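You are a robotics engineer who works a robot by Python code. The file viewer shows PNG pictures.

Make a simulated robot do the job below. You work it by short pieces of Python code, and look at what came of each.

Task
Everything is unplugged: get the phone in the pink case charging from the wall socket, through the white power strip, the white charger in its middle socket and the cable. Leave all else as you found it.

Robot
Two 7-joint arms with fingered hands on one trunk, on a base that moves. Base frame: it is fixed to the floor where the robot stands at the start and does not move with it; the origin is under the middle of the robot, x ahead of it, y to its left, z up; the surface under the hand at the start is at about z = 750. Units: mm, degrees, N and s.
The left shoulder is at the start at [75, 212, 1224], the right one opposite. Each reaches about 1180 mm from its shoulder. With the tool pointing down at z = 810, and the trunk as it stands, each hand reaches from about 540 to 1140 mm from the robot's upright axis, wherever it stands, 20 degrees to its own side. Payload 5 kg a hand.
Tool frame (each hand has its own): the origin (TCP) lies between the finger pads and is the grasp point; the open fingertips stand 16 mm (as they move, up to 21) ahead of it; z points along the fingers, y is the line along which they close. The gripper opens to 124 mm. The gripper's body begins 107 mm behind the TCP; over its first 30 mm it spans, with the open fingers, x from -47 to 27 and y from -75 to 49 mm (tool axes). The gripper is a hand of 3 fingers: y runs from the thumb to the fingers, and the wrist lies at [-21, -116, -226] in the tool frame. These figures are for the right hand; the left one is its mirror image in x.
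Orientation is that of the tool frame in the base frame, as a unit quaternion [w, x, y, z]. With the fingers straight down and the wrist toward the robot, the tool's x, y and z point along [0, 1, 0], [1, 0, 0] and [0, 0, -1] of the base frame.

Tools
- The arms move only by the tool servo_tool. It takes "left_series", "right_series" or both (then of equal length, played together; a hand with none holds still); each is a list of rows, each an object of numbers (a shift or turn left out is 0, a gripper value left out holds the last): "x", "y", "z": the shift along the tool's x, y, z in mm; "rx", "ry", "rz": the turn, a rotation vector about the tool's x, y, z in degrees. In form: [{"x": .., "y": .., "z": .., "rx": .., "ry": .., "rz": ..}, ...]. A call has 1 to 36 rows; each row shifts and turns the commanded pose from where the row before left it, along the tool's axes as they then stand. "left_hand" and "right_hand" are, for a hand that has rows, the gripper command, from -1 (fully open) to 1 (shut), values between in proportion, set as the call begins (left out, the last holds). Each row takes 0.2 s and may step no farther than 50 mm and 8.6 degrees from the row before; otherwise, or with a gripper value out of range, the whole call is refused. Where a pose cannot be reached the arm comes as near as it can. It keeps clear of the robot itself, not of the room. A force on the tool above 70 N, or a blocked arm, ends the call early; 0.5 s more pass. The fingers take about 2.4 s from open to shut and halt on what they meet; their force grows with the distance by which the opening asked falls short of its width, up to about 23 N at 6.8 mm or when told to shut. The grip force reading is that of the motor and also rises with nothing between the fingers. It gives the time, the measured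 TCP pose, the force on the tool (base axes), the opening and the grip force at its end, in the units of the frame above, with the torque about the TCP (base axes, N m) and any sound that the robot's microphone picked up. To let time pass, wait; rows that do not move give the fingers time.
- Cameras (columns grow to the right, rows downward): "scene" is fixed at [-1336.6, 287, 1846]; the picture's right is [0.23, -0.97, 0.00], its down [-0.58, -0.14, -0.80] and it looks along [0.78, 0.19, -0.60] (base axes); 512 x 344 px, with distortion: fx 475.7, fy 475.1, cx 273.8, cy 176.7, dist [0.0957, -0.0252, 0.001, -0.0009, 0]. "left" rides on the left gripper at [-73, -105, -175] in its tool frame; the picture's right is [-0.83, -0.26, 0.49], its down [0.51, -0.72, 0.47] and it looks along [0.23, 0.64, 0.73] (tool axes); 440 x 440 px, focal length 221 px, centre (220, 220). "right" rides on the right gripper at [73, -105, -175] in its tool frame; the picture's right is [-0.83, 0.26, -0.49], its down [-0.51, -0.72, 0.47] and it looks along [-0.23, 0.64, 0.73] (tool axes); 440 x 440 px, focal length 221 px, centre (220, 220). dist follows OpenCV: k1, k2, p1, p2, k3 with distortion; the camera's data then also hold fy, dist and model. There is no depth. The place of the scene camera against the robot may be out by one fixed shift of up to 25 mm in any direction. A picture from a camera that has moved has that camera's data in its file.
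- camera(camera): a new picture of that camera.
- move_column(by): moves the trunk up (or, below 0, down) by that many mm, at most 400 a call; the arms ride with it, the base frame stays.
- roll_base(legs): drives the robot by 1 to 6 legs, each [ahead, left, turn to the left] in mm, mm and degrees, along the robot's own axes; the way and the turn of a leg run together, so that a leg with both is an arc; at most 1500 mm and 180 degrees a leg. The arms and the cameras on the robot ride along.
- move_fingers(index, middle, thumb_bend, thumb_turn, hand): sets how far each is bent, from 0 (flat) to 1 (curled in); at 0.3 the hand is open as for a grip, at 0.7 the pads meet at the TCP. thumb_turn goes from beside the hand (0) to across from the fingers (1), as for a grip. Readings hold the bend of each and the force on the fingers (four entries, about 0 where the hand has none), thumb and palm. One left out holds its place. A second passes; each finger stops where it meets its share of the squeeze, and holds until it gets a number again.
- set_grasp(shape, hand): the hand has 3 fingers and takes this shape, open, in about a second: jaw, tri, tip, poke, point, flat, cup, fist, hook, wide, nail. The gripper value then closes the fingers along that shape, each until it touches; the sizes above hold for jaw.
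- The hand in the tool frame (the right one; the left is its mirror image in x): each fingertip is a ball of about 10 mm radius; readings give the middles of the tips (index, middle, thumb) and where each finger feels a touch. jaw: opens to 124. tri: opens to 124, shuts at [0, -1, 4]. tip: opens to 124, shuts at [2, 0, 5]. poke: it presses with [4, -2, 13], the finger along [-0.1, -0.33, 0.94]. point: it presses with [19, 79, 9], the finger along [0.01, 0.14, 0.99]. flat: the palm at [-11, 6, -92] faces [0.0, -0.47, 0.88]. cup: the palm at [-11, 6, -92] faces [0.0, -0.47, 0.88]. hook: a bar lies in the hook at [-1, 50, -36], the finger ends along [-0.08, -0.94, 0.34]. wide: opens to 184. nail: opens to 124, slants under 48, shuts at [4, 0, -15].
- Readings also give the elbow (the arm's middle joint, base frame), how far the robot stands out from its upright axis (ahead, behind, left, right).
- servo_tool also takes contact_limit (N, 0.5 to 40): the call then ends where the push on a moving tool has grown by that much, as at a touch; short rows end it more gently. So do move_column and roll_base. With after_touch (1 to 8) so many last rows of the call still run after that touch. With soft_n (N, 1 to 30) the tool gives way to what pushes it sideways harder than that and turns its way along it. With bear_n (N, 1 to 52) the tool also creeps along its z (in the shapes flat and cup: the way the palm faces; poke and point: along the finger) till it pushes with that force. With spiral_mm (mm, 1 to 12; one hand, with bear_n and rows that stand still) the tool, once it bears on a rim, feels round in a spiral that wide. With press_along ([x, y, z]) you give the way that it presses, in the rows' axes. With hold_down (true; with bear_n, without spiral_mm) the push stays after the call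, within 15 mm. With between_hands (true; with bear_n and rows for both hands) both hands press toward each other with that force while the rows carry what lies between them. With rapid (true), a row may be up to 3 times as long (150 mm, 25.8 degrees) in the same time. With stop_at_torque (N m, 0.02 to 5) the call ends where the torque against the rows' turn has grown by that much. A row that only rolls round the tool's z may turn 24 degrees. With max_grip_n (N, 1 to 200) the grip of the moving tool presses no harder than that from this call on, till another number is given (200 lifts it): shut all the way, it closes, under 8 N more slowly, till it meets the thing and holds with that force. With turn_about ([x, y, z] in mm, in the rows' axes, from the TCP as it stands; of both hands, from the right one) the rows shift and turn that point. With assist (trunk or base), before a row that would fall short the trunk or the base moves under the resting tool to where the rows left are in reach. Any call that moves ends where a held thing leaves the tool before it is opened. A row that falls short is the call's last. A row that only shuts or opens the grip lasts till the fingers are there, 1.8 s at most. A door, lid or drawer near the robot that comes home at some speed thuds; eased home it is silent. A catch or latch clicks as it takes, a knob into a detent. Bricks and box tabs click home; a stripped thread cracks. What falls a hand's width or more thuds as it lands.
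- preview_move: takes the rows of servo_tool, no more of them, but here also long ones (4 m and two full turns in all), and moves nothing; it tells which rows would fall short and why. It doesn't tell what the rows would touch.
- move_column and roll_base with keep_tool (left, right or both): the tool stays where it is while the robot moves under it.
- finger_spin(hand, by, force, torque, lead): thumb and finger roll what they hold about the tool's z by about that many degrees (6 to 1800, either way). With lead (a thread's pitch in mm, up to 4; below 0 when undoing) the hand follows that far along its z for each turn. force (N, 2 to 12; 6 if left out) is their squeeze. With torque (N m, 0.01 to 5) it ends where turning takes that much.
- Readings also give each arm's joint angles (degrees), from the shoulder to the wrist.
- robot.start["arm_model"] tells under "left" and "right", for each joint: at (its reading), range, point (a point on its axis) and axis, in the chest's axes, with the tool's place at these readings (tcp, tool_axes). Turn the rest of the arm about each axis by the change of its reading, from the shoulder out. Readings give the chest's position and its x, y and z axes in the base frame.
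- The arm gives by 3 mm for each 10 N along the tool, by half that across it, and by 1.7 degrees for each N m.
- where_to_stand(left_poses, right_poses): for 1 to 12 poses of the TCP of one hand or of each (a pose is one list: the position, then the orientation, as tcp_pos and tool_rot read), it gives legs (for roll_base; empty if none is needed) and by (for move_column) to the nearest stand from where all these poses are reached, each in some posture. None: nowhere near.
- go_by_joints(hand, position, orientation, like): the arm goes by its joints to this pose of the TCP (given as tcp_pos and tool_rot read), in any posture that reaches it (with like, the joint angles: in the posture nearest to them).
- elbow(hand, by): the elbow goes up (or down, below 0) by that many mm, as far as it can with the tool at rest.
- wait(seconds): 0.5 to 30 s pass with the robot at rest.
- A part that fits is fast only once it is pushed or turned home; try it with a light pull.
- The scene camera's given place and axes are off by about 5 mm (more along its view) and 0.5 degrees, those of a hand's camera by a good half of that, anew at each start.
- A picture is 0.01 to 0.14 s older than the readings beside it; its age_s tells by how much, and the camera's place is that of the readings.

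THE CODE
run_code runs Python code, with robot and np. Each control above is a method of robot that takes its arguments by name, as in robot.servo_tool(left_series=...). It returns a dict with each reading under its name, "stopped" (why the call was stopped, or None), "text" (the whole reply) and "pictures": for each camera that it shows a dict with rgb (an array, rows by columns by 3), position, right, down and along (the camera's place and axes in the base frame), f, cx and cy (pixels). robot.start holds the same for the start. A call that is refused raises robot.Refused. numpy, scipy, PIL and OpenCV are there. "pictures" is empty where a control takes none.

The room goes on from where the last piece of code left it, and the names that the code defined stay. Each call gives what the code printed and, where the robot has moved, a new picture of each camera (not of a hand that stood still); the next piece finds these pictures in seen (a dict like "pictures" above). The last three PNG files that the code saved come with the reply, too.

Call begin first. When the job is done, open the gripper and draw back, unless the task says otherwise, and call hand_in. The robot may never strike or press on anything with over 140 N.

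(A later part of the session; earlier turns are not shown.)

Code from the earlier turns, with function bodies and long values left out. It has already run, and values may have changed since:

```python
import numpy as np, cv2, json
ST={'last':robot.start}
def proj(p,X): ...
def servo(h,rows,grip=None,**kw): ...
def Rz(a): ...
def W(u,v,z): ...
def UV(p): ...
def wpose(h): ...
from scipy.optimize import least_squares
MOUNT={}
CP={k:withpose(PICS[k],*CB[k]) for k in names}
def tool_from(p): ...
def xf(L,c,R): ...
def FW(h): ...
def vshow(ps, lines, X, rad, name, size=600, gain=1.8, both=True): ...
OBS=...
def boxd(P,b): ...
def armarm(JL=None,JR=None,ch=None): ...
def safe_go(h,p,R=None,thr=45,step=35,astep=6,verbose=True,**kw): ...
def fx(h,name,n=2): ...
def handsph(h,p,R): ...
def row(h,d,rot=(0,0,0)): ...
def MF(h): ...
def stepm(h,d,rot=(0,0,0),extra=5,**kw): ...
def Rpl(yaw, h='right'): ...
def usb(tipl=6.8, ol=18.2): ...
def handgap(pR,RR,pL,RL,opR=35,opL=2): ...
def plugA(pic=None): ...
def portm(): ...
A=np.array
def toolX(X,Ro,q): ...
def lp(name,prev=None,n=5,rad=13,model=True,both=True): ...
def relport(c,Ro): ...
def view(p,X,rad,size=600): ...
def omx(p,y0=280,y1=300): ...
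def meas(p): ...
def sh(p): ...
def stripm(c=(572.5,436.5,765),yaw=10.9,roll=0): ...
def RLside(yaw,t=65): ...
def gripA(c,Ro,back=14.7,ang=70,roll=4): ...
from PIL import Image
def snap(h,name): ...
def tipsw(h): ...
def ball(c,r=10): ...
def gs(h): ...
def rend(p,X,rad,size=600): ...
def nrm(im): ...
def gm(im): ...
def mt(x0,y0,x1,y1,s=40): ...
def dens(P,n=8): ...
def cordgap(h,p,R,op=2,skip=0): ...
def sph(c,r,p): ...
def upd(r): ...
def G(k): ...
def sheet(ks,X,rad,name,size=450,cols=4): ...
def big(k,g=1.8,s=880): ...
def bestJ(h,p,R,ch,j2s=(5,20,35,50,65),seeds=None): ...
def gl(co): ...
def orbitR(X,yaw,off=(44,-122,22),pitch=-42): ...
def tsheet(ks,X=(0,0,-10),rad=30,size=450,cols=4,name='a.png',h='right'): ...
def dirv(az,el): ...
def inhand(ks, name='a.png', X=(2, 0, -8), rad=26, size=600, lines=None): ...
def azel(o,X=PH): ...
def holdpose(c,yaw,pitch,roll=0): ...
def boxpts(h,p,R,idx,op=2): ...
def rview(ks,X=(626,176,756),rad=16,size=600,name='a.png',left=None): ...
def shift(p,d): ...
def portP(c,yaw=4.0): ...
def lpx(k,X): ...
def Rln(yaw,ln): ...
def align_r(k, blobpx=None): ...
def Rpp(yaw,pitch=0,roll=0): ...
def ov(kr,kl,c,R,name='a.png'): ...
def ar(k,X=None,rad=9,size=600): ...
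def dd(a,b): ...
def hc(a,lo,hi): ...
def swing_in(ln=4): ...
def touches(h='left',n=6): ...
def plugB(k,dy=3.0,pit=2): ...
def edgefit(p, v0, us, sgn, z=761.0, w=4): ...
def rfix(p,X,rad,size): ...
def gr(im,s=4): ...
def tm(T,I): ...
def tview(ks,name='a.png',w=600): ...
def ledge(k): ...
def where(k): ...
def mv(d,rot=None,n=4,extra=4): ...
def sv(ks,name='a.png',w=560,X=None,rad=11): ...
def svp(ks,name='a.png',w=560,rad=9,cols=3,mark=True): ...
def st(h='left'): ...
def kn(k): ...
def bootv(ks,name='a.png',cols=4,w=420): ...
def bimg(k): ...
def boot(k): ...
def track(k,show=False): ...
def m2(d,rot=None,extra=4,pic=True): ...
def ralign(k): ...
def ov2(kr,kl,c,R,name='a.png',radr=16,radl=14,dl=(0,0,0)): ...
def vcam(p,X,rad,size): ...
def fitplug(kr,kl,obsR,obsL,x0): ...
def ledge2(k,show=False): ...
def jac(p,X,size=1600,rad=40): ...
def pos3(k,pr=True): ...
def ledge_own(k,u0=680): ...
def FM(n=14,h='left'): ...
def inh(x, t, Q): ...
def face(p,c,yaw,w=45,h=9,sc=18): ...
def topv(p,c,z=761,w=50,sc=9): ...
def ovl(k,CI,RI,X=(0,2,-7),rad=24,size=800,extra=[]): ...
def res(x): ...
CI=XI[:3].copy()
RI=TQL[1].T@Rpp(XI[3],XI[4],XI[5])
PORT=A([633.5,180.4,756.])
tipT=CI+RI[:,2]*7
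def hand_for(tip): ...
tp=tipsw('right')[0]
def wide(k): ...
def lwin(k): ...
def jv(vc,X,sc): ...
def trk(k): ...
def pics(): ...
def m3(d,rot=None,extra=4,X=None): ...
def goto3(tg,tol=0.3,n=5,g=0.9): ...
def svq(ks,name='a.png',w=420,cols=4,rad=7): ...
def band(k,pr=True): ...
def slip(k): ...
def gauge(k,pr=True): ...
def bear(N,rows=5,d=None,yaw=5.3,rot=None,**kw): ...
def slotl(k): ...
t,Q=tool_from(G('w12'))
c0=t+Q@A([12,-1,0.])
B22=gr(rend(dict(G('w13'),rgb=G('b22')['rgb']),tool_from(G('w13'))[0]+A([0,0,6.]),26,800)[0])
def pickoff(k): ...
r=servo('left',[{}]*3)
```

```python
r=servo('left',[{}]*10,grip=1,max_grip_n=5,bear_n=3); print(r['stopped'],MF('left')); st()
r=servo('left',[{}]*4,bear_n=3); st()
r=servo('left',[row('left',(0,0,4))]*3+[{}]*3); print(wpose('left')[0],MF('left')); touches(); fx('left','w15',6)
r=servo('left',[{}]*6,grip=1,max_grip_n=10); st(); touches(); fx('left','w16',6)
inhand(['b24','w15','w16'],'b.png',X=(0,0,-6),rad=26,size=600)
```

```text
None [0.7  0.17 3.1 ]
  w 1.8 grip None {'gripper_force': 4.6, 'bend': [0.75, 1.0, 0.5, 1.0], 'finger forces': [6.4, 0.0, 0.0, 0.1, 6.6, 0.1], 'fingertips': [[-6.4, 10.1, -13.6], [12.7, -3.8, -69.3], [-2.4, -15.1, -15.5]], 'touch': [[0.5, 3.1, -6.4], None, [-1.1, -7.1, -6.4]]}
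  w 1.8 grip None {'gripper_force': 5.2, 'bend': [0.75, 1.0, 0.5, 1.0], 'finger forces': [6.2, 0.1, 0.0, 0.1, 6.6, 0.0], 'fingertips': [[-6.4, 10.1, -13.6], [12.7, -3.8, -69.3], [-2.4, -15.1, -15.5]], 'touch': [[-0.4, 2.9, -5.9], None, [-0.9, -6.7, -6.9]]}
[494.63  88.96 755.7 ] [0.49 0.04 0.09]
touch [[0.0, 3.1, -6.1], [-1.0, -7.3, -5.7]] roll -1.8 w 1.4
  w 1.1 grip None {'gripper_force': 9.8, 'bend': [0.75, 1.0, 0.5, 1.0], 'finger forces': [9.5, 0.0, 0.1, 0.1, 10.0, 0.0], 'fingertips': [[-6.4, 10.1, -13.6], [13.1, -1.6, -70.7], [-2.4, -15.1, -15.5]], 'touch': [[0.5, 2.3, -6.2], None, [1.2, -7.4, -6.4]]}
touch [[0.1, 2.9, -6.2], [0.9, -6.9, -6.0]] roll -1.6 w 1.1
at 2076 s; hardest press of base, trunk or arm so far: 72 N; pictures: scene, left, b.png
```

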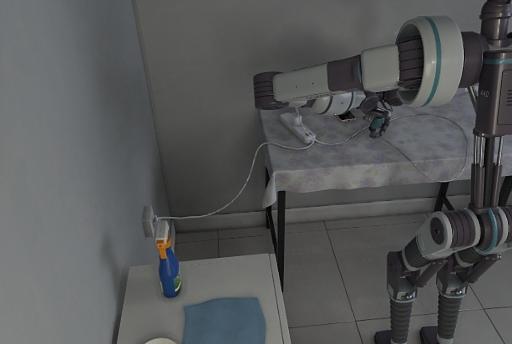

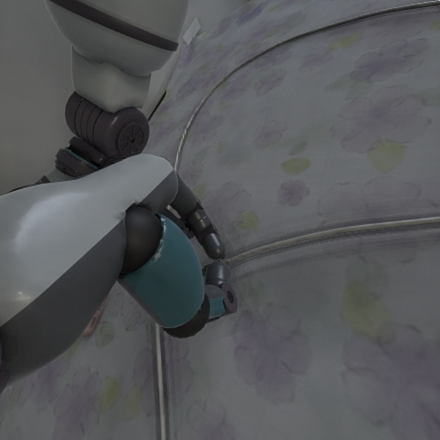

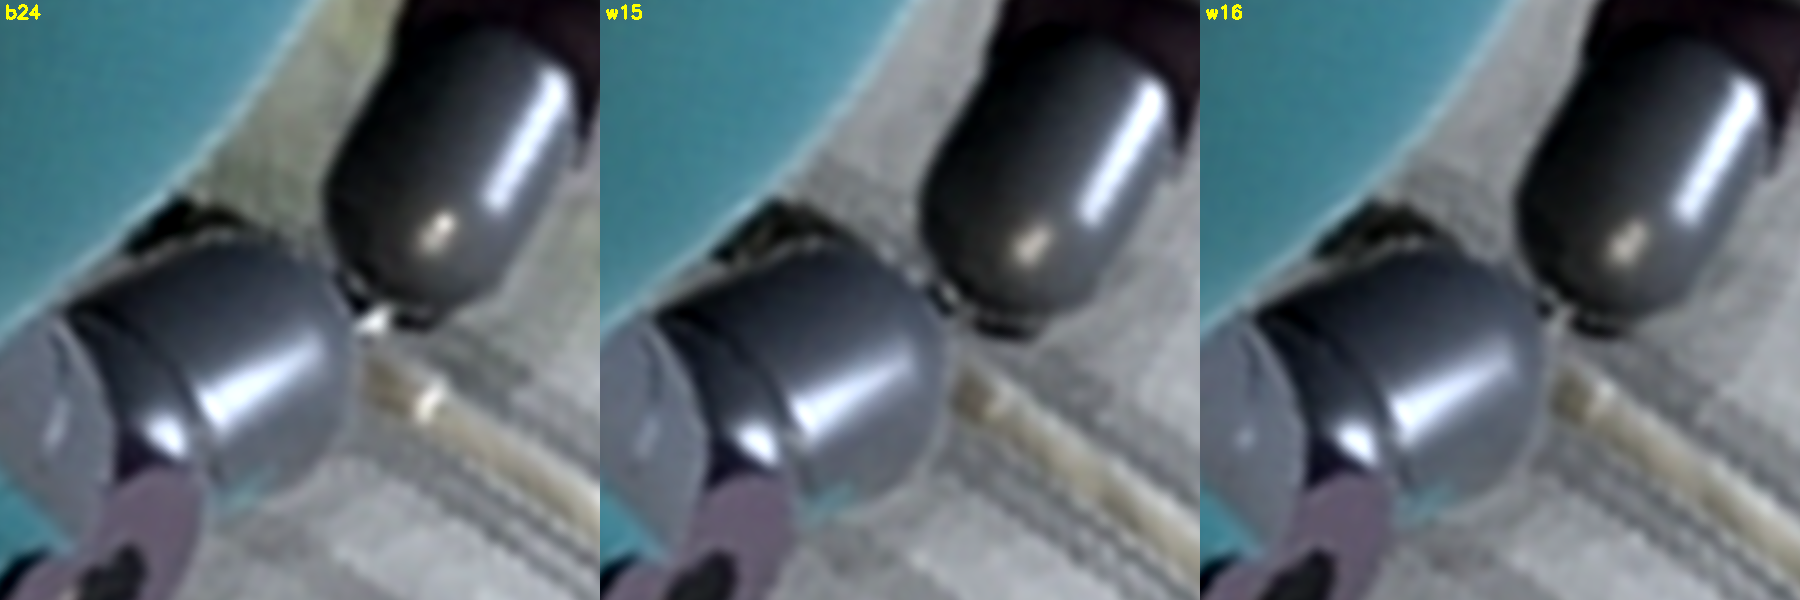

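```python
p,R=holdpose((764,195),78,-46,-9); P,r_=handsph('right',p,R); print(p+R@MOUNT['right'][0],{n:int((boxd(P,b)-r_).min()) for n,b in OBS.items() if (boxd(P,b)-r_).min()<70})
r=servo('right',[row('right',(0,0,3))]*5+[{}]*3); print(wpose('right')[0],MF('right'),r['stopped'])
safe_go('right',p+A([0,0,6]),R,thr=10,step=8,astep=2.5,contact_limit=4)
tp=tipsw('right')[0]; print(tp)
F=stepm('right',A([764,194,tp[2]])-tp,extra=3)
ok=safe_go('left',A([555,140,790.]),Rln(24,1),thr=-15,step=14,astep=4,contact_limit=5)
ok=safe_go('left',A([605,165,830.]),Rln(6,2),thr=-15,step=14,astep=4,contact_limit=5)
fx('left','w17',6); fx('right','w17r',6); print(ledge_own('w17',690)); st()
Image.fromarray(np.hstack([big('w17',1.5),big('w17r',1.4)])).save('a.png')
```

```text
[645.51  12.14 807.2 ] {'table': 7, 'bwall': 41, 'phone': -2}
Traceback (most recent call last):
  File "code399", line 2, in <module>
    r=servo('right',[row('right',(0,0,3))]*5+[{}]*3); print(wpose('right')[0],MF('right'),r['stopped'])
                                                                              ~~^^^^^^^^^
  File "code122", line 4, in MF
    def MF(h): return UV(ST['last'][h+'_mean force'])
                         ~~~~~~~~~~^^^^^^^^^^^^^^^^^
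KeyError: 'right_mean force'
at 2077 s; hardest press of base, trunk or arm so far: 72 N; pictures: scene
```

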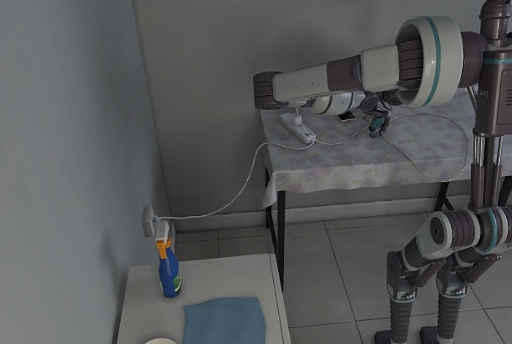

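```python
print(r['stopped']); print(r['text'][:1500]); print(wpose('right')[0], FW('right'))
```

```text
stopped in row 4 (right hand): the held thing left the tool; the commanded pose is now the measured one
clock: 2076.9
left_tcp_pos: [433.3, 256.0, 757.9]
left_tool_rot: [0.0, 0.856, 0.518, 0.0]
left_ft_force: [-0.3, 0.0, 0.0]
left_moment: [-0.02, 0.01, -0.02]
left_width: 1.1
left_gripper_force: 10.2
left_shape: nail
left_bend: [0.75, 1.0, 0.5, 1.0]
left_finger forces: [9.5, 0.0, 0.0, 0.0, 9.9, 0.0]
left_fingertips: [[-6.4, 10.1, -13.6], [13.1, -1.6, -70.7], [-2.4, -15.1, -15.5]]
left_touch: [[0.0, 2.6, -5.7], -, [1.3, -7.2, -5.5]]
left_joint angles: [74.5, 53.3, -90.5, 117.7, 37.1, -41.4, 31.5]
left_elbow: [37.7, 624.5, 1116.7]
right_tcp_pos: [659.3, 446.7, 770.6]
right_tool_rot: [0.067, -0.035, 0.916, 0.394]
right_ft_force: [1.4, 0.8, 3.3]
right_moment: [0.07, -0.02, 0.03]
right_width: 40.4
right_gripper_force: 2.0
right_shape: fingers
right_bend: [0.7, 0.72, 1.0, 1.0]
right_finger forces: [3.4, 0.0, 0.1, 0.0, 0.1, 0.1]
right_fingertips: [[3.4, 3.2, 5.1], [-14.7, 4.9, 1.0], [8.7, -3.8, -49.6]]
right_touch: [[4.5, -2.4, 9.8], -, -]
right_joint angles: [87.7, 12.3, -113.7, 54.0, 47.9, 35.4, 22.0]
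right_elbow: [505.3, -116.8, 1105.3]
right joints allow a turn about the tool's z of: [40.0, -250.0]
trunk travel left (down, up): [-492.0, 72.0]
robot x, y, heading: [-49.2, -20.2, 20.8]
stands out: [856.0, 260.0, 651.0, 377.0]
chest position: [-13.9, -9.1, 1309.8]
chest axes: [[0.8756, 0.329, -0.3537], [-0.3518, 0.9361, 0.0], [0.3311, 0.1244, 0.9353]]
hardest press of base, trunk or arm so far: 72 N
stops so far: 1
stopped in row 4 (right hand): the held thing left the tool; the comma
[773.66 188.87 770.6 ] [1.59 0.26 3.3 ]
at 2077 s; hardest press of base, trunk or arm so far: 72 N; pictures: none, as the robot has not moved
```

```python
r=servo('right',[row('right',(0,0,2.5))]*3+[{}]*3); print(wpose('right')[0],FW('right'),r['stopped'])
p,R=holdpose((764,195),78,-46,-9)
safe_go('right',p+A([0,0,6]),R,thr=10,step=8,astep=2.5,contact_limit=4)
tp=tipsw('right')[0]; print(tp)
F=stepm('right',A([764,194,tp[2]])-tp,extra=3)
ok=safe_go('left',A([555,140,790.]),Rln(24,1),thr=-15,step=14,astep=4,contact_limit=5)
ok=safe_go('left',A([605,165,830.]),Rln(6,2),thr=-15,step=14,astep=4,contact_limit=5)
fx('left','w17',6); fx('right','w17r',6); print(ledge_own('w17',690)); st()
Image.fromarray(np.hstack([big('w17',1.5),big('w17r',1.4)])).save('a.png')
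```

```text
[772.56 187.36 776.8 ] [-0.42  0.58  0.2 ] None
right uvz [769.17 191.71 779.9 ] F [-0.59  0.43 -0.5 ] M [-0.03, 0.01, -0.03] w 39.1 g 0.0 stop: None
    err [2.1  1.01 0.13] [-0.18  0.13 -0.33] J [90.5, 9.5, -119.7, 49.0, 42.5, 43.3, 30.9] elbow [ 445.68 -260.7  1120.9 ]
    clear [(35, 'table', 'cam'), (45, 'bwall', 'hand'), (48, 'phone', 'hand')] worst arm 36 arm-arm (117, 'hand', 'cam')
[766.54 196.37 777.39]
[766.5  190.57 778.1 ] F [ 0.14 -0.13  0.27] M [-0.0, -0.01, 0.02] 39.1  
left uvz [555.8  140.69 791.6 ] F [-0.76 -0.04  0.4 ] M [0.05, 0.0, -0.02] w 0.6 g 10.0 stop: None
    err [0.8  0.69 1.6 ] [-0.08 -0.13 -0.09] J [90.4, 54.9, -100.5, 107.4, 80.8, -32.1, -16.1] elbow [ 284.26  580.74 1190.  ]
    clear [(60, 'arc', 'fore'), (108, 'table', 'hand'), (114, 'phone', 'hand')] worst arm 51 arm-arm (104, 'hand', 'hand')
left uvz [602.66 164.55 830.4 ] F [ 0.06  0.73 -1.  ] M [0.01, 0.01, 0.0] w 0.3 g 10.5 stop: None
    err [-2.34 -0.45  0.4 ] [0.04 0.34 0.09] J [91.8, 51.5, -94.2, 95.7, 107.8, -47.4, -53.3] elbow [ 307.84  560.66 1197.2 ]
    clear [(83, 'arc', 'fore'), (138, 'phone', 'hand'), (147, 'table', 'hand')] worst arm 67 arm-arm (82, 'hand', 'hand')
(np.float64(212.76), np.float64(7.06), np.float64(0.05))
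  w 0.3 grip None {'gripper_force': 10.5, 'bend': [0.75, 1.0, 0.51, 1.0], 'finger forces': [10.1, 0.0, 0.0, 0.0, 10.1, 0.1], 'fingertips': [[-7.3, 8.8, -14.3], [13.4, -1.7, -71.3], [-3.1, -13.6, -15.2]], 'touch': [[-4.1, 2.5, -7.2], None, [-1.9, -6.8, -6.9]]}
at 2093 s; hardest press of base, trunk or arm so far: 72 N; pictures: scene, right, left, a.png
```

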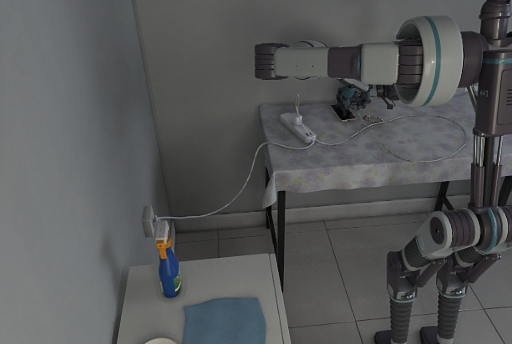

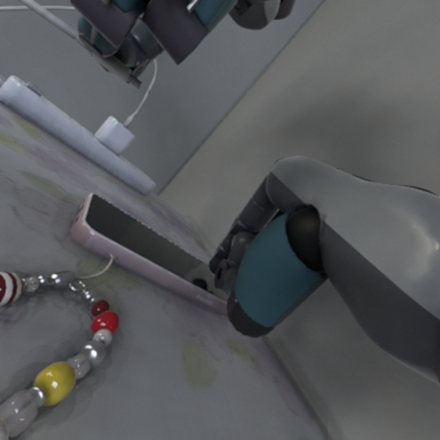

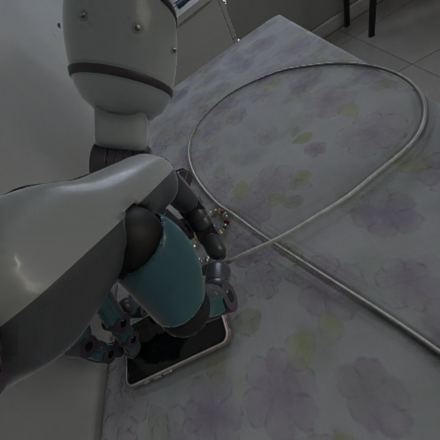

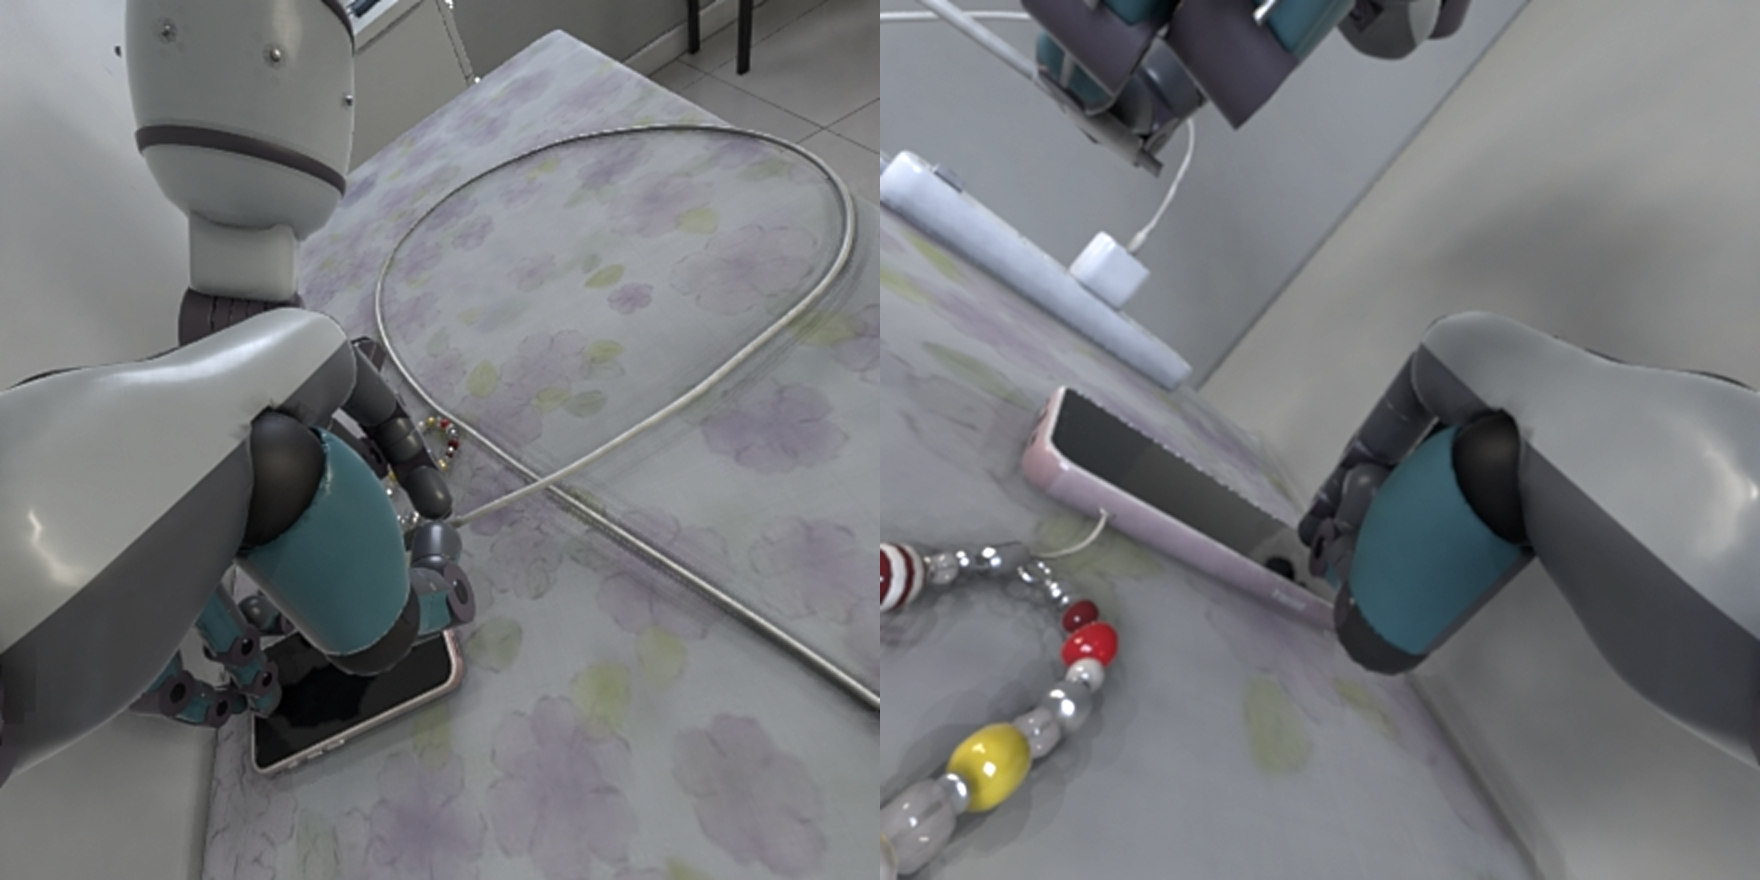

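```python
import inspect
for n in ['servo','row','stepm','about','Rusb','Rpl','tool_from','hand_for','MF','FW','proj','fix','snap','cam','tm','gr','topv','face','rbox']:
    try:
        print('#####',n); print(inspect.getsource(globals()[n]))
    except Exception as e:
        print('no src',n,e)
print(wpose('left'),wpose('right'))
print(CI,RI,tipT,PORT)
Image.fromarray(np.hstack([big('w17',1.5),big('w17r',1.5)])).save('a.png')
```

```text
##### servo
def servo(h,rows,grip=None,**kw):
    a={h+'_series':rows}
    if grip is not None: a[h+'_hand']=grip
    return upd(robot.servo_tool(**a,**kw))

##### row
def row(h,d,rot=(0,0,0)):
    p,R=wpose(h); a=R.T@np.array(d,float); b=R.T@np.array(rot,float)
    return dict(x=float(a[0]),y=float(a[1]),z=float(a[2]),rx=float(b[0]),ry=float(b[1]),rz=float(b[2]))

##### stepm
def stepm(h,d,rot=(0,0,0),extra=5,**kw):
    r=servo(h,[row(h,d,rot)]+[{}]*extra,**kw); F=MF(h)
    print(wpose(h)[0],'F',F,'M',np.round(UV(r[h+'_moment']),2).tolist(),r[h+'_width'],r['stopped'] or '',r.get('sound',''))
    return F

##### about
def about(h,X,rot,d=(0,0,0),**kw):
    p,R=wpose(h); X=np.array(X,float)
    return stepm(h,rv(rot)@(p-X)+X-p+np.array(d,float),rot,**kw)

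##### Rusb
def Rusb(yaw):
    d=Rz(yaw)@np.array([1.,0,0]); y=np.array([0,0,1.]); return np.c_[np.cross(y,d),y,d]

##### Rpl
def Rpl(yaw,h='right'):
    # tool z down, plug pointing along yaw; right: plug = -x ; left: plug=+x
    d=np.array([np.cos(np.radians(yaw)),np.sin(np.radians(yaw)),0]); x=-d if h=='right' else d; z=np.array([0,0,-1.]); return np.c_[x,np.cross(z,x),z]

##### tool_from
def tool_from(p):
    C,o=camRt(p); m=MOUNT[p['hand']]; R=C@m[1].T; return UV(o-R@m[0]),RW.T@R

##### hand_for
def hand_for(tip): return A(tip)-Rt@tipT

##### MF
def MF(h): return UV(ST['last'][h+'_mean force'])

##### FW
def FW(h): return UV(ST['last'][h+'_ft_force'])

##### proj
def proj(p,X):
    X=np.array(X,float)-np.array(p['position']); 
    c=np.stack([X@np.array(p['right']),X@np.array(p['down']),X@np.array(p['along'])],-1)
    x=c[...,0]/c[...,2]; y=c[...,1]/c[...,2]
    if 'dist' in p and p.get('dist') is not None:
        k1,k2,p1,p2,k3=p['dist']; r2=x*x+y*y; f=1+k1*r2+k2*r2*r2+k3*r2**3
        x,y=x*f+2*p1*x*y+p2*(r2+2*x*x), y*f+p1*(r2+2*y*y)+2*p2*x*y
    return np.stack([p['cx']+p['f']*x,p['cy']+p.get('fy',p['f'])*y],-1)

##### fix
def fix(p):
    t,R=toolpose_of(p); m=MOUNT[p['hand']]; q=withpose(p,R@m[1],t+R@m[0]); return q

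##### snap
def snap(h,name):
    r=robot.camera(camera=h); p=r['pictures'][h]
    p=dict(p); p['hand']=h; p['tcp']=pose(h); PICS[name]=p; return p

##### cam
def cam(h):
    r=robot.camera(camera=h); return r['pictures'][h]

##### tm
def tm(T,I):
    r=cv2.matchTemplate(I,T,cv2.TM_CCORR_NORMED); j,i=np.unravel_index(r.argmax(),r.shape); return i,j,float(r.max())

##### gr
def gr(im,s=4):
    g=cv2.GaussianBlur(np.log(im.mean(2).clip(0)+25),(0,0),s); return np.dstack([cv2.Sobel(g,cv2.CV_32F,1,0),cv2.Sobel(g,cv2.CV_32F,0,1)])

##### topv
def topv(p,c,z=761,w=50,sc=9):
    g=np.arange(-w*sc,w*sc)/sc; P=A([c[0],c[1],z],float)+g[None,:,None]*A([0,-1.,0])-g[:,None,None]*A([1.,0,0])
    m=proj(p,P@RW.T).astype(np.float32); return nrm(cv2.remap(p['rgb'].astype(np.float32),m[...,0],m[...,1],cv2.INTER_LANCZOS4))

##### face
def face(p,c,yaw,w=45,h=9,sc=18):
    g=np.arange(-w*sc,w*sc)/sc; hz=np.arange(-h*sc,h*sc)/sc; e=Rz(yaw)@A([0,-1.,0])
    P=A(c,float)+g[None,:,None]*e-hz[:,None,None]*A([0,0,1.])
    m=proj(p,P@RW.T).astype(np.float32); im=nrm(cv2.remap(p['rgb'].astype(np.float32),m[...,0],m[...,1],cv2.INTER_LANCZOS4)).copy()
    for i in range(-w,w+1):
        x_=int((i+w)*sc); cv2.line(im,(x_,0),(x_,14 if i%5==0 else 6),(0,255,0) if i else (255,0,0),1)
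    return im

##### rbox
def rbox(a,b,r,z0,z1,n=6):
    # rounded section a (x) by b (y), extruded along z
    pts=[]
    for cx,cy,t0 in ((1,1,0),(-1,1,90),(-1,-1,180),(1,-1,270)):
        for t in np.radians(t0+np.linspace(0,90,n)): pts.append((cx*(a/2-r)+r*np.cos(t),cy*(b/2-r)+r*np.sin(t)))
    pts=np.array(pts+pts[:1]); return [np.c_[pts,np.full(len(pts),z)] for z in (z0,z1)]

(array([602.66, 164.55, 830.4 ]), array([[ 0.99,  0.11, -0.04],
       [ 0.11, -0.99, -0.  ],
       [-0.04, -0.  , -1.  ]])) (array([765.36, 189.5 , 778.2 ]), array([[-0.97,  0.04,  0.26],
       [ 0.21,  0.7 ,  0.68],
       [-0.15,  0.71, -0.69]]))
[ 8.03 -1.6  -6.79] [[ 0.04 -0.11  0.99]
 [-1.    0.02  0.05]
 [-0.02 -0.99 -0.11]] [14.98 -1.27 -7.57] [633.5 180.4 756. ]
at 2093 s; hardest press of base, trunk or arm so far: 72 N; pictures: a.png
```

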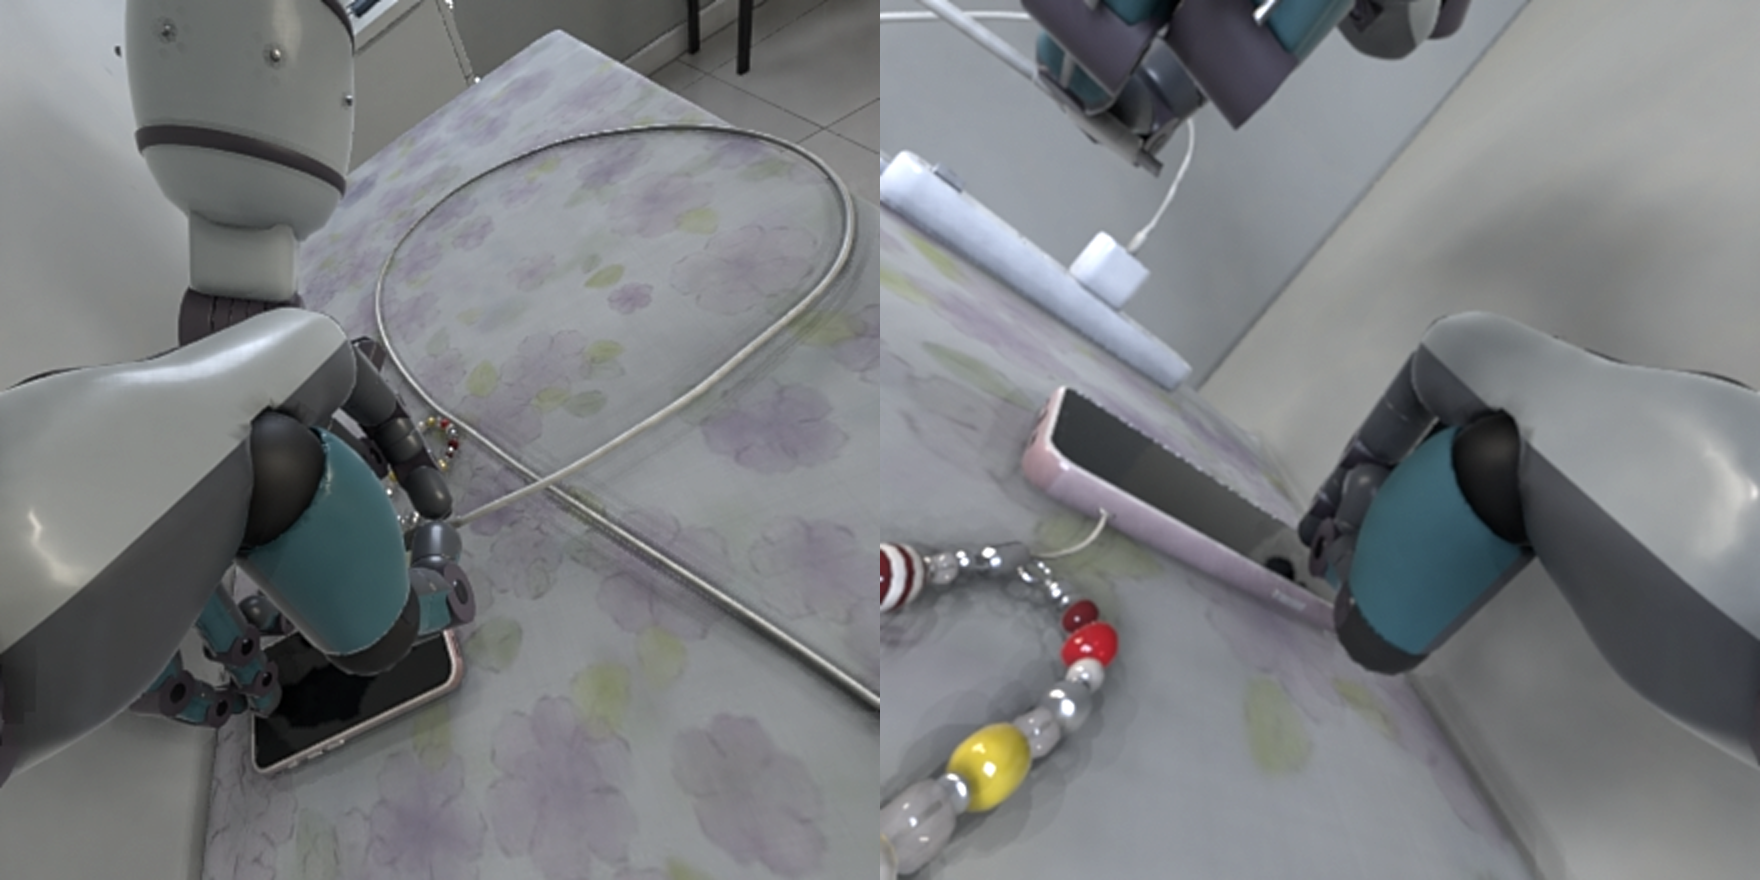

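```python
p,R=wpose('left')
X=p+R@A([5,0,-8.])
im,el=rend(G('w17r'),X,26,800); print(el)
t,Q=tool_from(G('w17'))
im2,_=rend(G('w17'),t+Q@A([2,0,-8.]),30,800)
Image.fromarray(np.hstack([nrm(im),nrm(im2)])).save('a.png')
print(ST['last']['left_fingertips'],ST['last']['left_touch'],ST['last']['left_width'])
print(list(CP.keys())[-30:])
```

```text
-9.095931796520402
[[-7.3, 8.8, -14.3], [13.4, -1.7, -71.3], [-3.1, -13.6, -15.2]] [[-4.1, 2.5, -7.2], None, [-1.9, -6.8, -6.9]] 0.3
['m100l', 'm101', 'm101l', 'm102', 'm102l', 'm103', 'm103l', 'm104', 'm104l', 'm105', 'm105l', 'm106', 'm106l', 'm107', 'm107l', 'm108', 'm108l', 'm109', 'm109l', 'v10', 'v10l', 'w10', 'w11', 'w12', 'w13', 'w14', 'w15', 'w16', 'w17', 'w17r']
at 2093 s; hardest press of base, trunk or arm so far: 72 N; pictures: a.png
```

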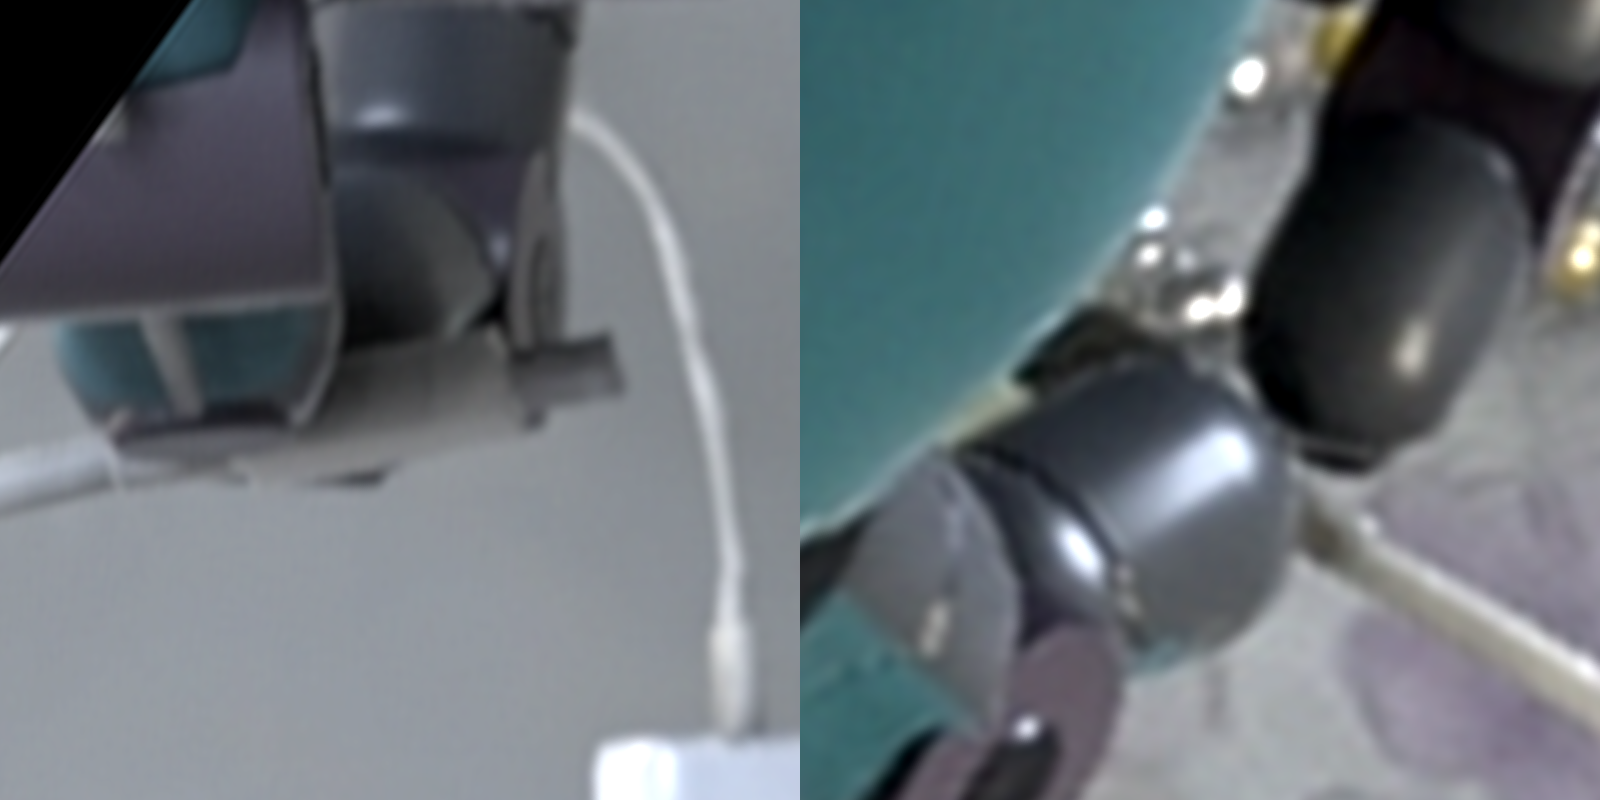

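```python
q=G('w17r'); print(UV(q['position']))
for X in [(610,165,811),(625,165,811),(640,150,811),(640,150,850),(650,140,860),(650,130,870),(660,130,880),(640,110,850),(660,110,870),(620,120,811),(620,100,811),(620,100,790)]:
    o=UV(q['position']); d=A(X)-o
    print(X,proj(q,W(*X)).round(0),'el',round(np.degrees(np.arcsin(d[2]/np.linalg.norm(d))),1),'dist',round(np.linalg.norm(d)))
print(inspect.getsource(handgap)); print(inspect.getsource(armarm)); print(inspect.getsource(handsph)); print(handgap(),armarm())
```

```text
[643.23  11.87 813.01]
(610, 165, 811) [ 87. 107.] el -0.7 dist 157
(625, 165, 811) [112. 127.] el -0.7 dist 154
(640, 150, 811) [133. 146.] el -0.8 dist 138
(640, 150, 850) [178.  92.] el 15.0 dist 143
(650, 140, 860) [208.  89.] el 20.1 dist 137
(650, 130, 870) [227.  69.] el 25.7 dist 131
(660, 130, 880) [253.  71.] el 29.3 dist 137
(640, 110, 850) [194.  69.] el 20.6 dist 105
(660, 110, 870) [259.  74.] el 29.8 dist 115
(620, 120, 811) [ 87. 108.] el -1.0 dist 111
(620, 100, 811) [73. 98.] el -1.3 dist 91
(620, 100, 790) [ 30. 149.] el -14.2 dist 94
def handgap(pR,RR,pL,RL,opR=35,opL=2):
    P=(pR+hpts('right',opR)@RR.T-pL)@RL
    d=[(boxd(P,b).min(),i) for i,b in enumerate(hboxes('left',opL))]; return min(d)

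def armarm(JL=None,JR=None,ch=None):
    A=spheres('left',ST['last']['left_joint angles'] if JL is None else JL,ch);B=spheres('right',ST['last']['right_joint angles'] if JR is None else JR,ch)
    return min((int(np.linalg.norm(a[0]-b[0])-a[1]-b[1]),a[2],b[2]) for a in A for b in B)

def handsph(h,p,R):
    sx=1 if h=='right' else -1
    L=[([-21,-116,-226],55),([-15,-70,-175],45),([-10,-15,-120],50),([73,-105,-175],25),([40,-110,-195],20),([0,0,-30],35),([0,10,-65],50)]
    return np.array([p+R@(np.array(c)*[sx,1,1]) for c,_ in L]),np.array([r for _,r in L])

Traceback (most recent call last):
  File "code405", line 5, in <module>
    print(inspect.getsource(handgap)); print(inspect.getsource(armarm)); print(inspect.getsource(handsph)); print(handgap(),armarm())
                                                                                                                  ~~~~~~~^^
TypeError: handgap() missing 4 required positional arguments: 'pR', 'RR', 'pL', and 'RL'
at 2093 s; hardest press of base, trunk or arm so far: 72 N; pictures: none, as the robot has not moved
```

```python
pR,RR=wpose('right'); pL,RLf=wpose('left')
for P in [pL,(608,165,804),(615,150,804),(615,110,804),(630,140,842),(635,130,850),(640,125,862),(630,110,850),(625,178,749)]:
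    print(P,handgap(pR,RR,A(P,float),RLf))
print(armarm())
```

```text
[602.66 164.55 830.4 ] (np.float64(41.446993158349976), 4)
(608, 165, 804) (np.float64(31.733868903888276), 4)
(615, 150, 804) (np.float64(25.237031614371517), 4)
(615, 110, 804) (np.float64(28.856055008300608), 1)
(630, 140, 842) (np.float64(30.957384928924906), 2)
(635, 130, 850) (np.float64(26.39933341844964), 2)
(640, 125, 862) (np.float64(24.20695658582549), 2)
(630, 110, 850) (np.float64(33.39661983172641), 2)
(625, 178, 749) (np.float64(16.8458702424514), 4)
(82, 'hand', 'hand')
at 2093 s; hardest press of base, trunk or arm so far: 72 N; pictures: none, as the robot has not moved
```

```python
def glide(h,P,step=8,**kw):
    p,R=wpose(h); d=A(P,float)-p; n=max(1,int(np.ceil(np.linalg.norm(d)/step)))
    r=servo(h,[row(h,d/n)]*n+[{}]*4,**kw); print(h,wpose(h)[0],MF(h) if h+'_mean force' in r else FW(h),r[h+'_width'],r['stopped'] or ''); return r
VW={}
for k,P in [('x1',(606,150,805)),('x2',(625,135,840)),('x3',(638,125,862))]:
    glide('left',P); fx('right',k,3); VW[k]=wpose('left')
touches('left',4)
ims=[]
for k in VW:
    p,R=VW[k]; im,el=rend(G(k),p+R@A([5,0,-8.]),24,600); print(k,el); ims.append(nrm(im))
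Image.fromarray(np.hstack(ims)).save('a.png')
```

```text
left [605.8  149.19 803.3 ] [ 0.12 -0.12  0.03] 0.3 
left [626.46 134.47 840.3 ] [-0.44  0.16  0.02] 0.3 
left [636.18 125.31 862.5 ] [ 0.16 -0.22  0.25] 0.0 
touch [[-2.7, 1.9, -8.2], [-2.1, -7.1, -7.5]] roll -4.4 w 0.0
x1 0.7645994595290695
x2 -15.83493053085381
x3 -26.678445030950655
at 2099 s; hardest press of base, trunk or arm so far: 72 N; pictures: scene, left, a.png
```

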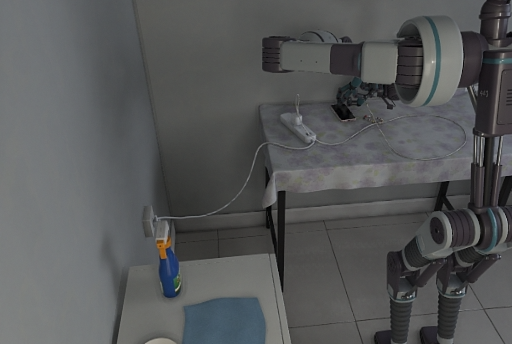

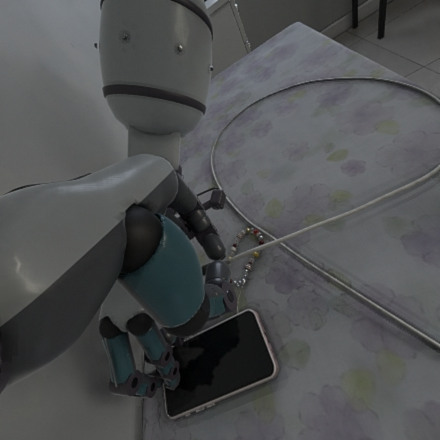

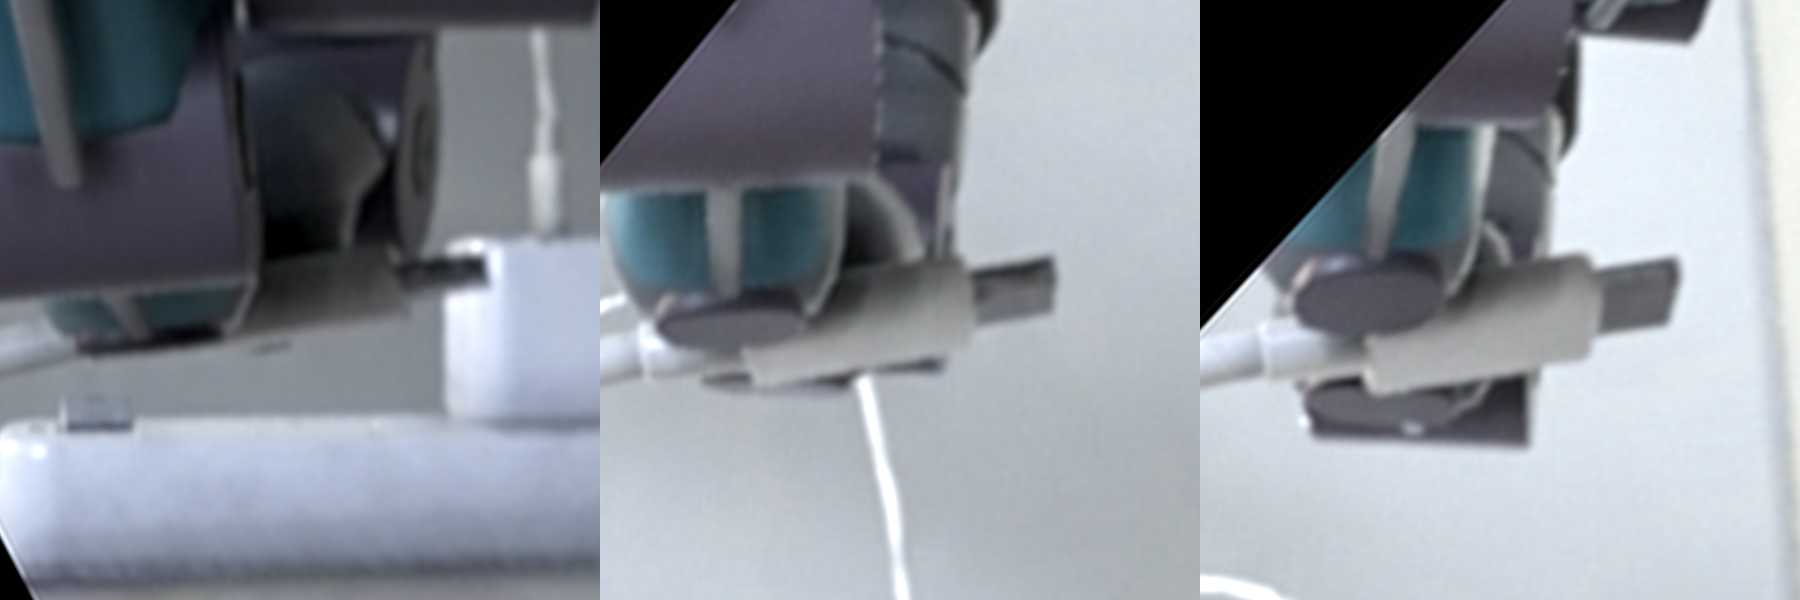

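```python
pk={'x1':[(487,269),(400,280),(75,338)],'x2':[(455,282),(372,299),(42,354)],'x3':[(477,290),(395,305),(66,350)]}
Ls=[7.0,0,-26.7]
def Rin(y,p,r): # plug axes in the tool frame (left): plug z = tool x, up = -tool z
    R0=Rpl(0,'left'); return R0.T@Rpp(y,p,r)
def res(x):
    out=[]
    for k in pk:
        p,R=VW[k]; vc=vcam(G(k),p+R@A([5,0,-8.]),24,600); RI_=Rin(x[3],x[4],0)
        off=x[5+3*list(pk).index(k):8+3*list(pk).index(k)]
        for (a,b),L in zip(pk[k],Ls):
            X=p+off+R@(x[:3]+RI_@A([0,0,L])); out+=list((proj(vc,W(*X))-[a,b])/3.)
        out+=list(off/0.8)
    out.append((x[1]+2.3+ -np.radians(x[3])*-16)/0.7)
    return A(out)
s=least_squares(res,np.r_[13,-2,-8,0,9,np.zeros(9)]); print(s.x.round(2),np.abs(s.fun).max())
CI=s.x[:3].copy(); RI=Rin(s.x[3],s.x[4],0); offs=s.x[5:].reshape(3,3)
def ovl2(ks,CI,RI,offs=None,rad=20,size=600,name='a.png',X=(5,0,-8.)):
    top=[];bot=[]
    for i,k in enumerate(ks):
        p,R=VW[k]; p=p+(0 if offs is None else offs[i])
        vshow([G(k)],xf(usb(7.0),p+R@CI,R@RI),p+R@A(X),rad,'t1.png',size=size,gain=None,both=True); top.append(A(Image.open('t1.png')))
    import os; os.remove('t1.png'); Image.fromarray(np.hstack(top)).save(name)
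ovl2(list(pk),CI,RI,offs)
for k in pk:
    p,R=VW[k]; d=R@RI[:,2]; print(k,'yaw',np.degrees(np.arctan2(d[1],d[0])).round(1),'pitch',np.degrees(np.arcsin(d[2])).round(1))
```

```text
[12.08 -1.23 -9.12 -1.97 11.97  0.75 -0.58  0.54 -1.36 -0.28 -0.33  0.69  0.18 -0.22] 1.7026381516195694
x1 yaw 4.0 pitch 10.0
x2 yaw 4.0 pitch 10.0
x3 yaw 4.0 pitch 10.0
at 2099 s; hardest press of base, trunk or arm so far: 72 N; pictures: a.png
```

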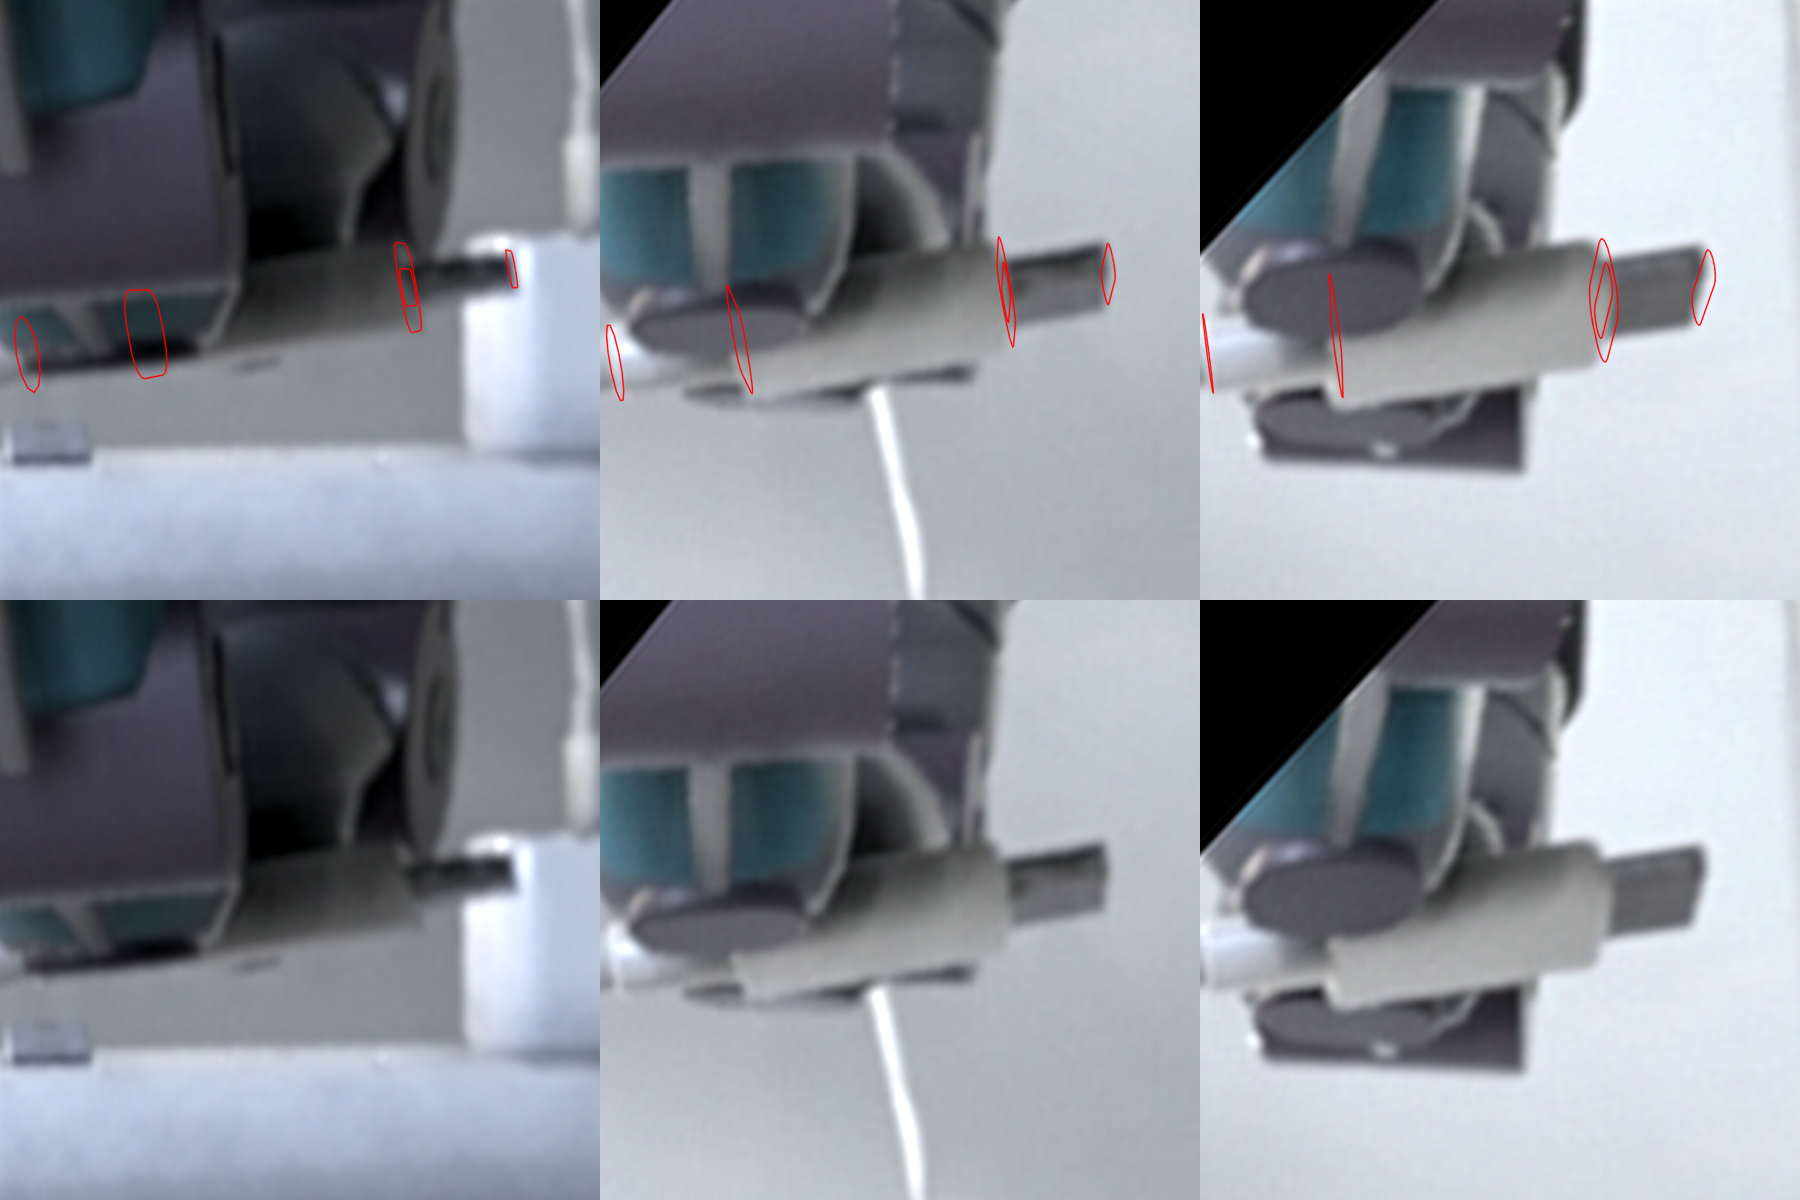

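```python
glide('left',(598,170,800),step=10)
p,R=wpose('right')
r=servo('right',[row('right',(0,0,-1.5))]*10,contact_limit=3); print(wpose('right')[0],FW('right'),r['stopped'])
p,R=wpose('right')
r=servo('right',[{}]*12,bear_n=15,press_along=(R.T@A([0,0,-1.])).tolist(),hold_down=True); print(wpose('right')[0],MF('right'),r['stopped'],tipsw('right'),r['right_touch'])
fx('right','y0',4); print(ledge_own('y0'), UV(G('y0')['position']))
Image.fromarray(np.hstack([big('y0',1.3),nrm(rend(G('y0'),(640,178,756),45,880)[0])])).save('a.png')
```

```text
left [601.03 171.66 796.9 ] [-0.06  0.38 -0.06] 0.0 
[766.46 189.31 772.5 ] [ 0.26 -0.74  1.6 ] stopped in row 8 (right hand): the force on the tool changed by as much as was asked; the commanded pose now lies on the row's line, as far along as the tool got
[766.07 189.13 769.2 ] [-0.41 -2.86 12.76] None [array([764.01, 195.84, 767.24]), array([780.72, 190.15, 774.25]), array([744.82, 154.35, 799.02])] [[4.8, -1.2, 9.1], None, None]
(np.float64(215.18), np.float64(6.14), np.float64(0.95)) [644.11  10.94 803.03]
at 2107 s; hardest press of base, trunk or arm so far: 72 N; pictures: scene, right, left, a.png
```

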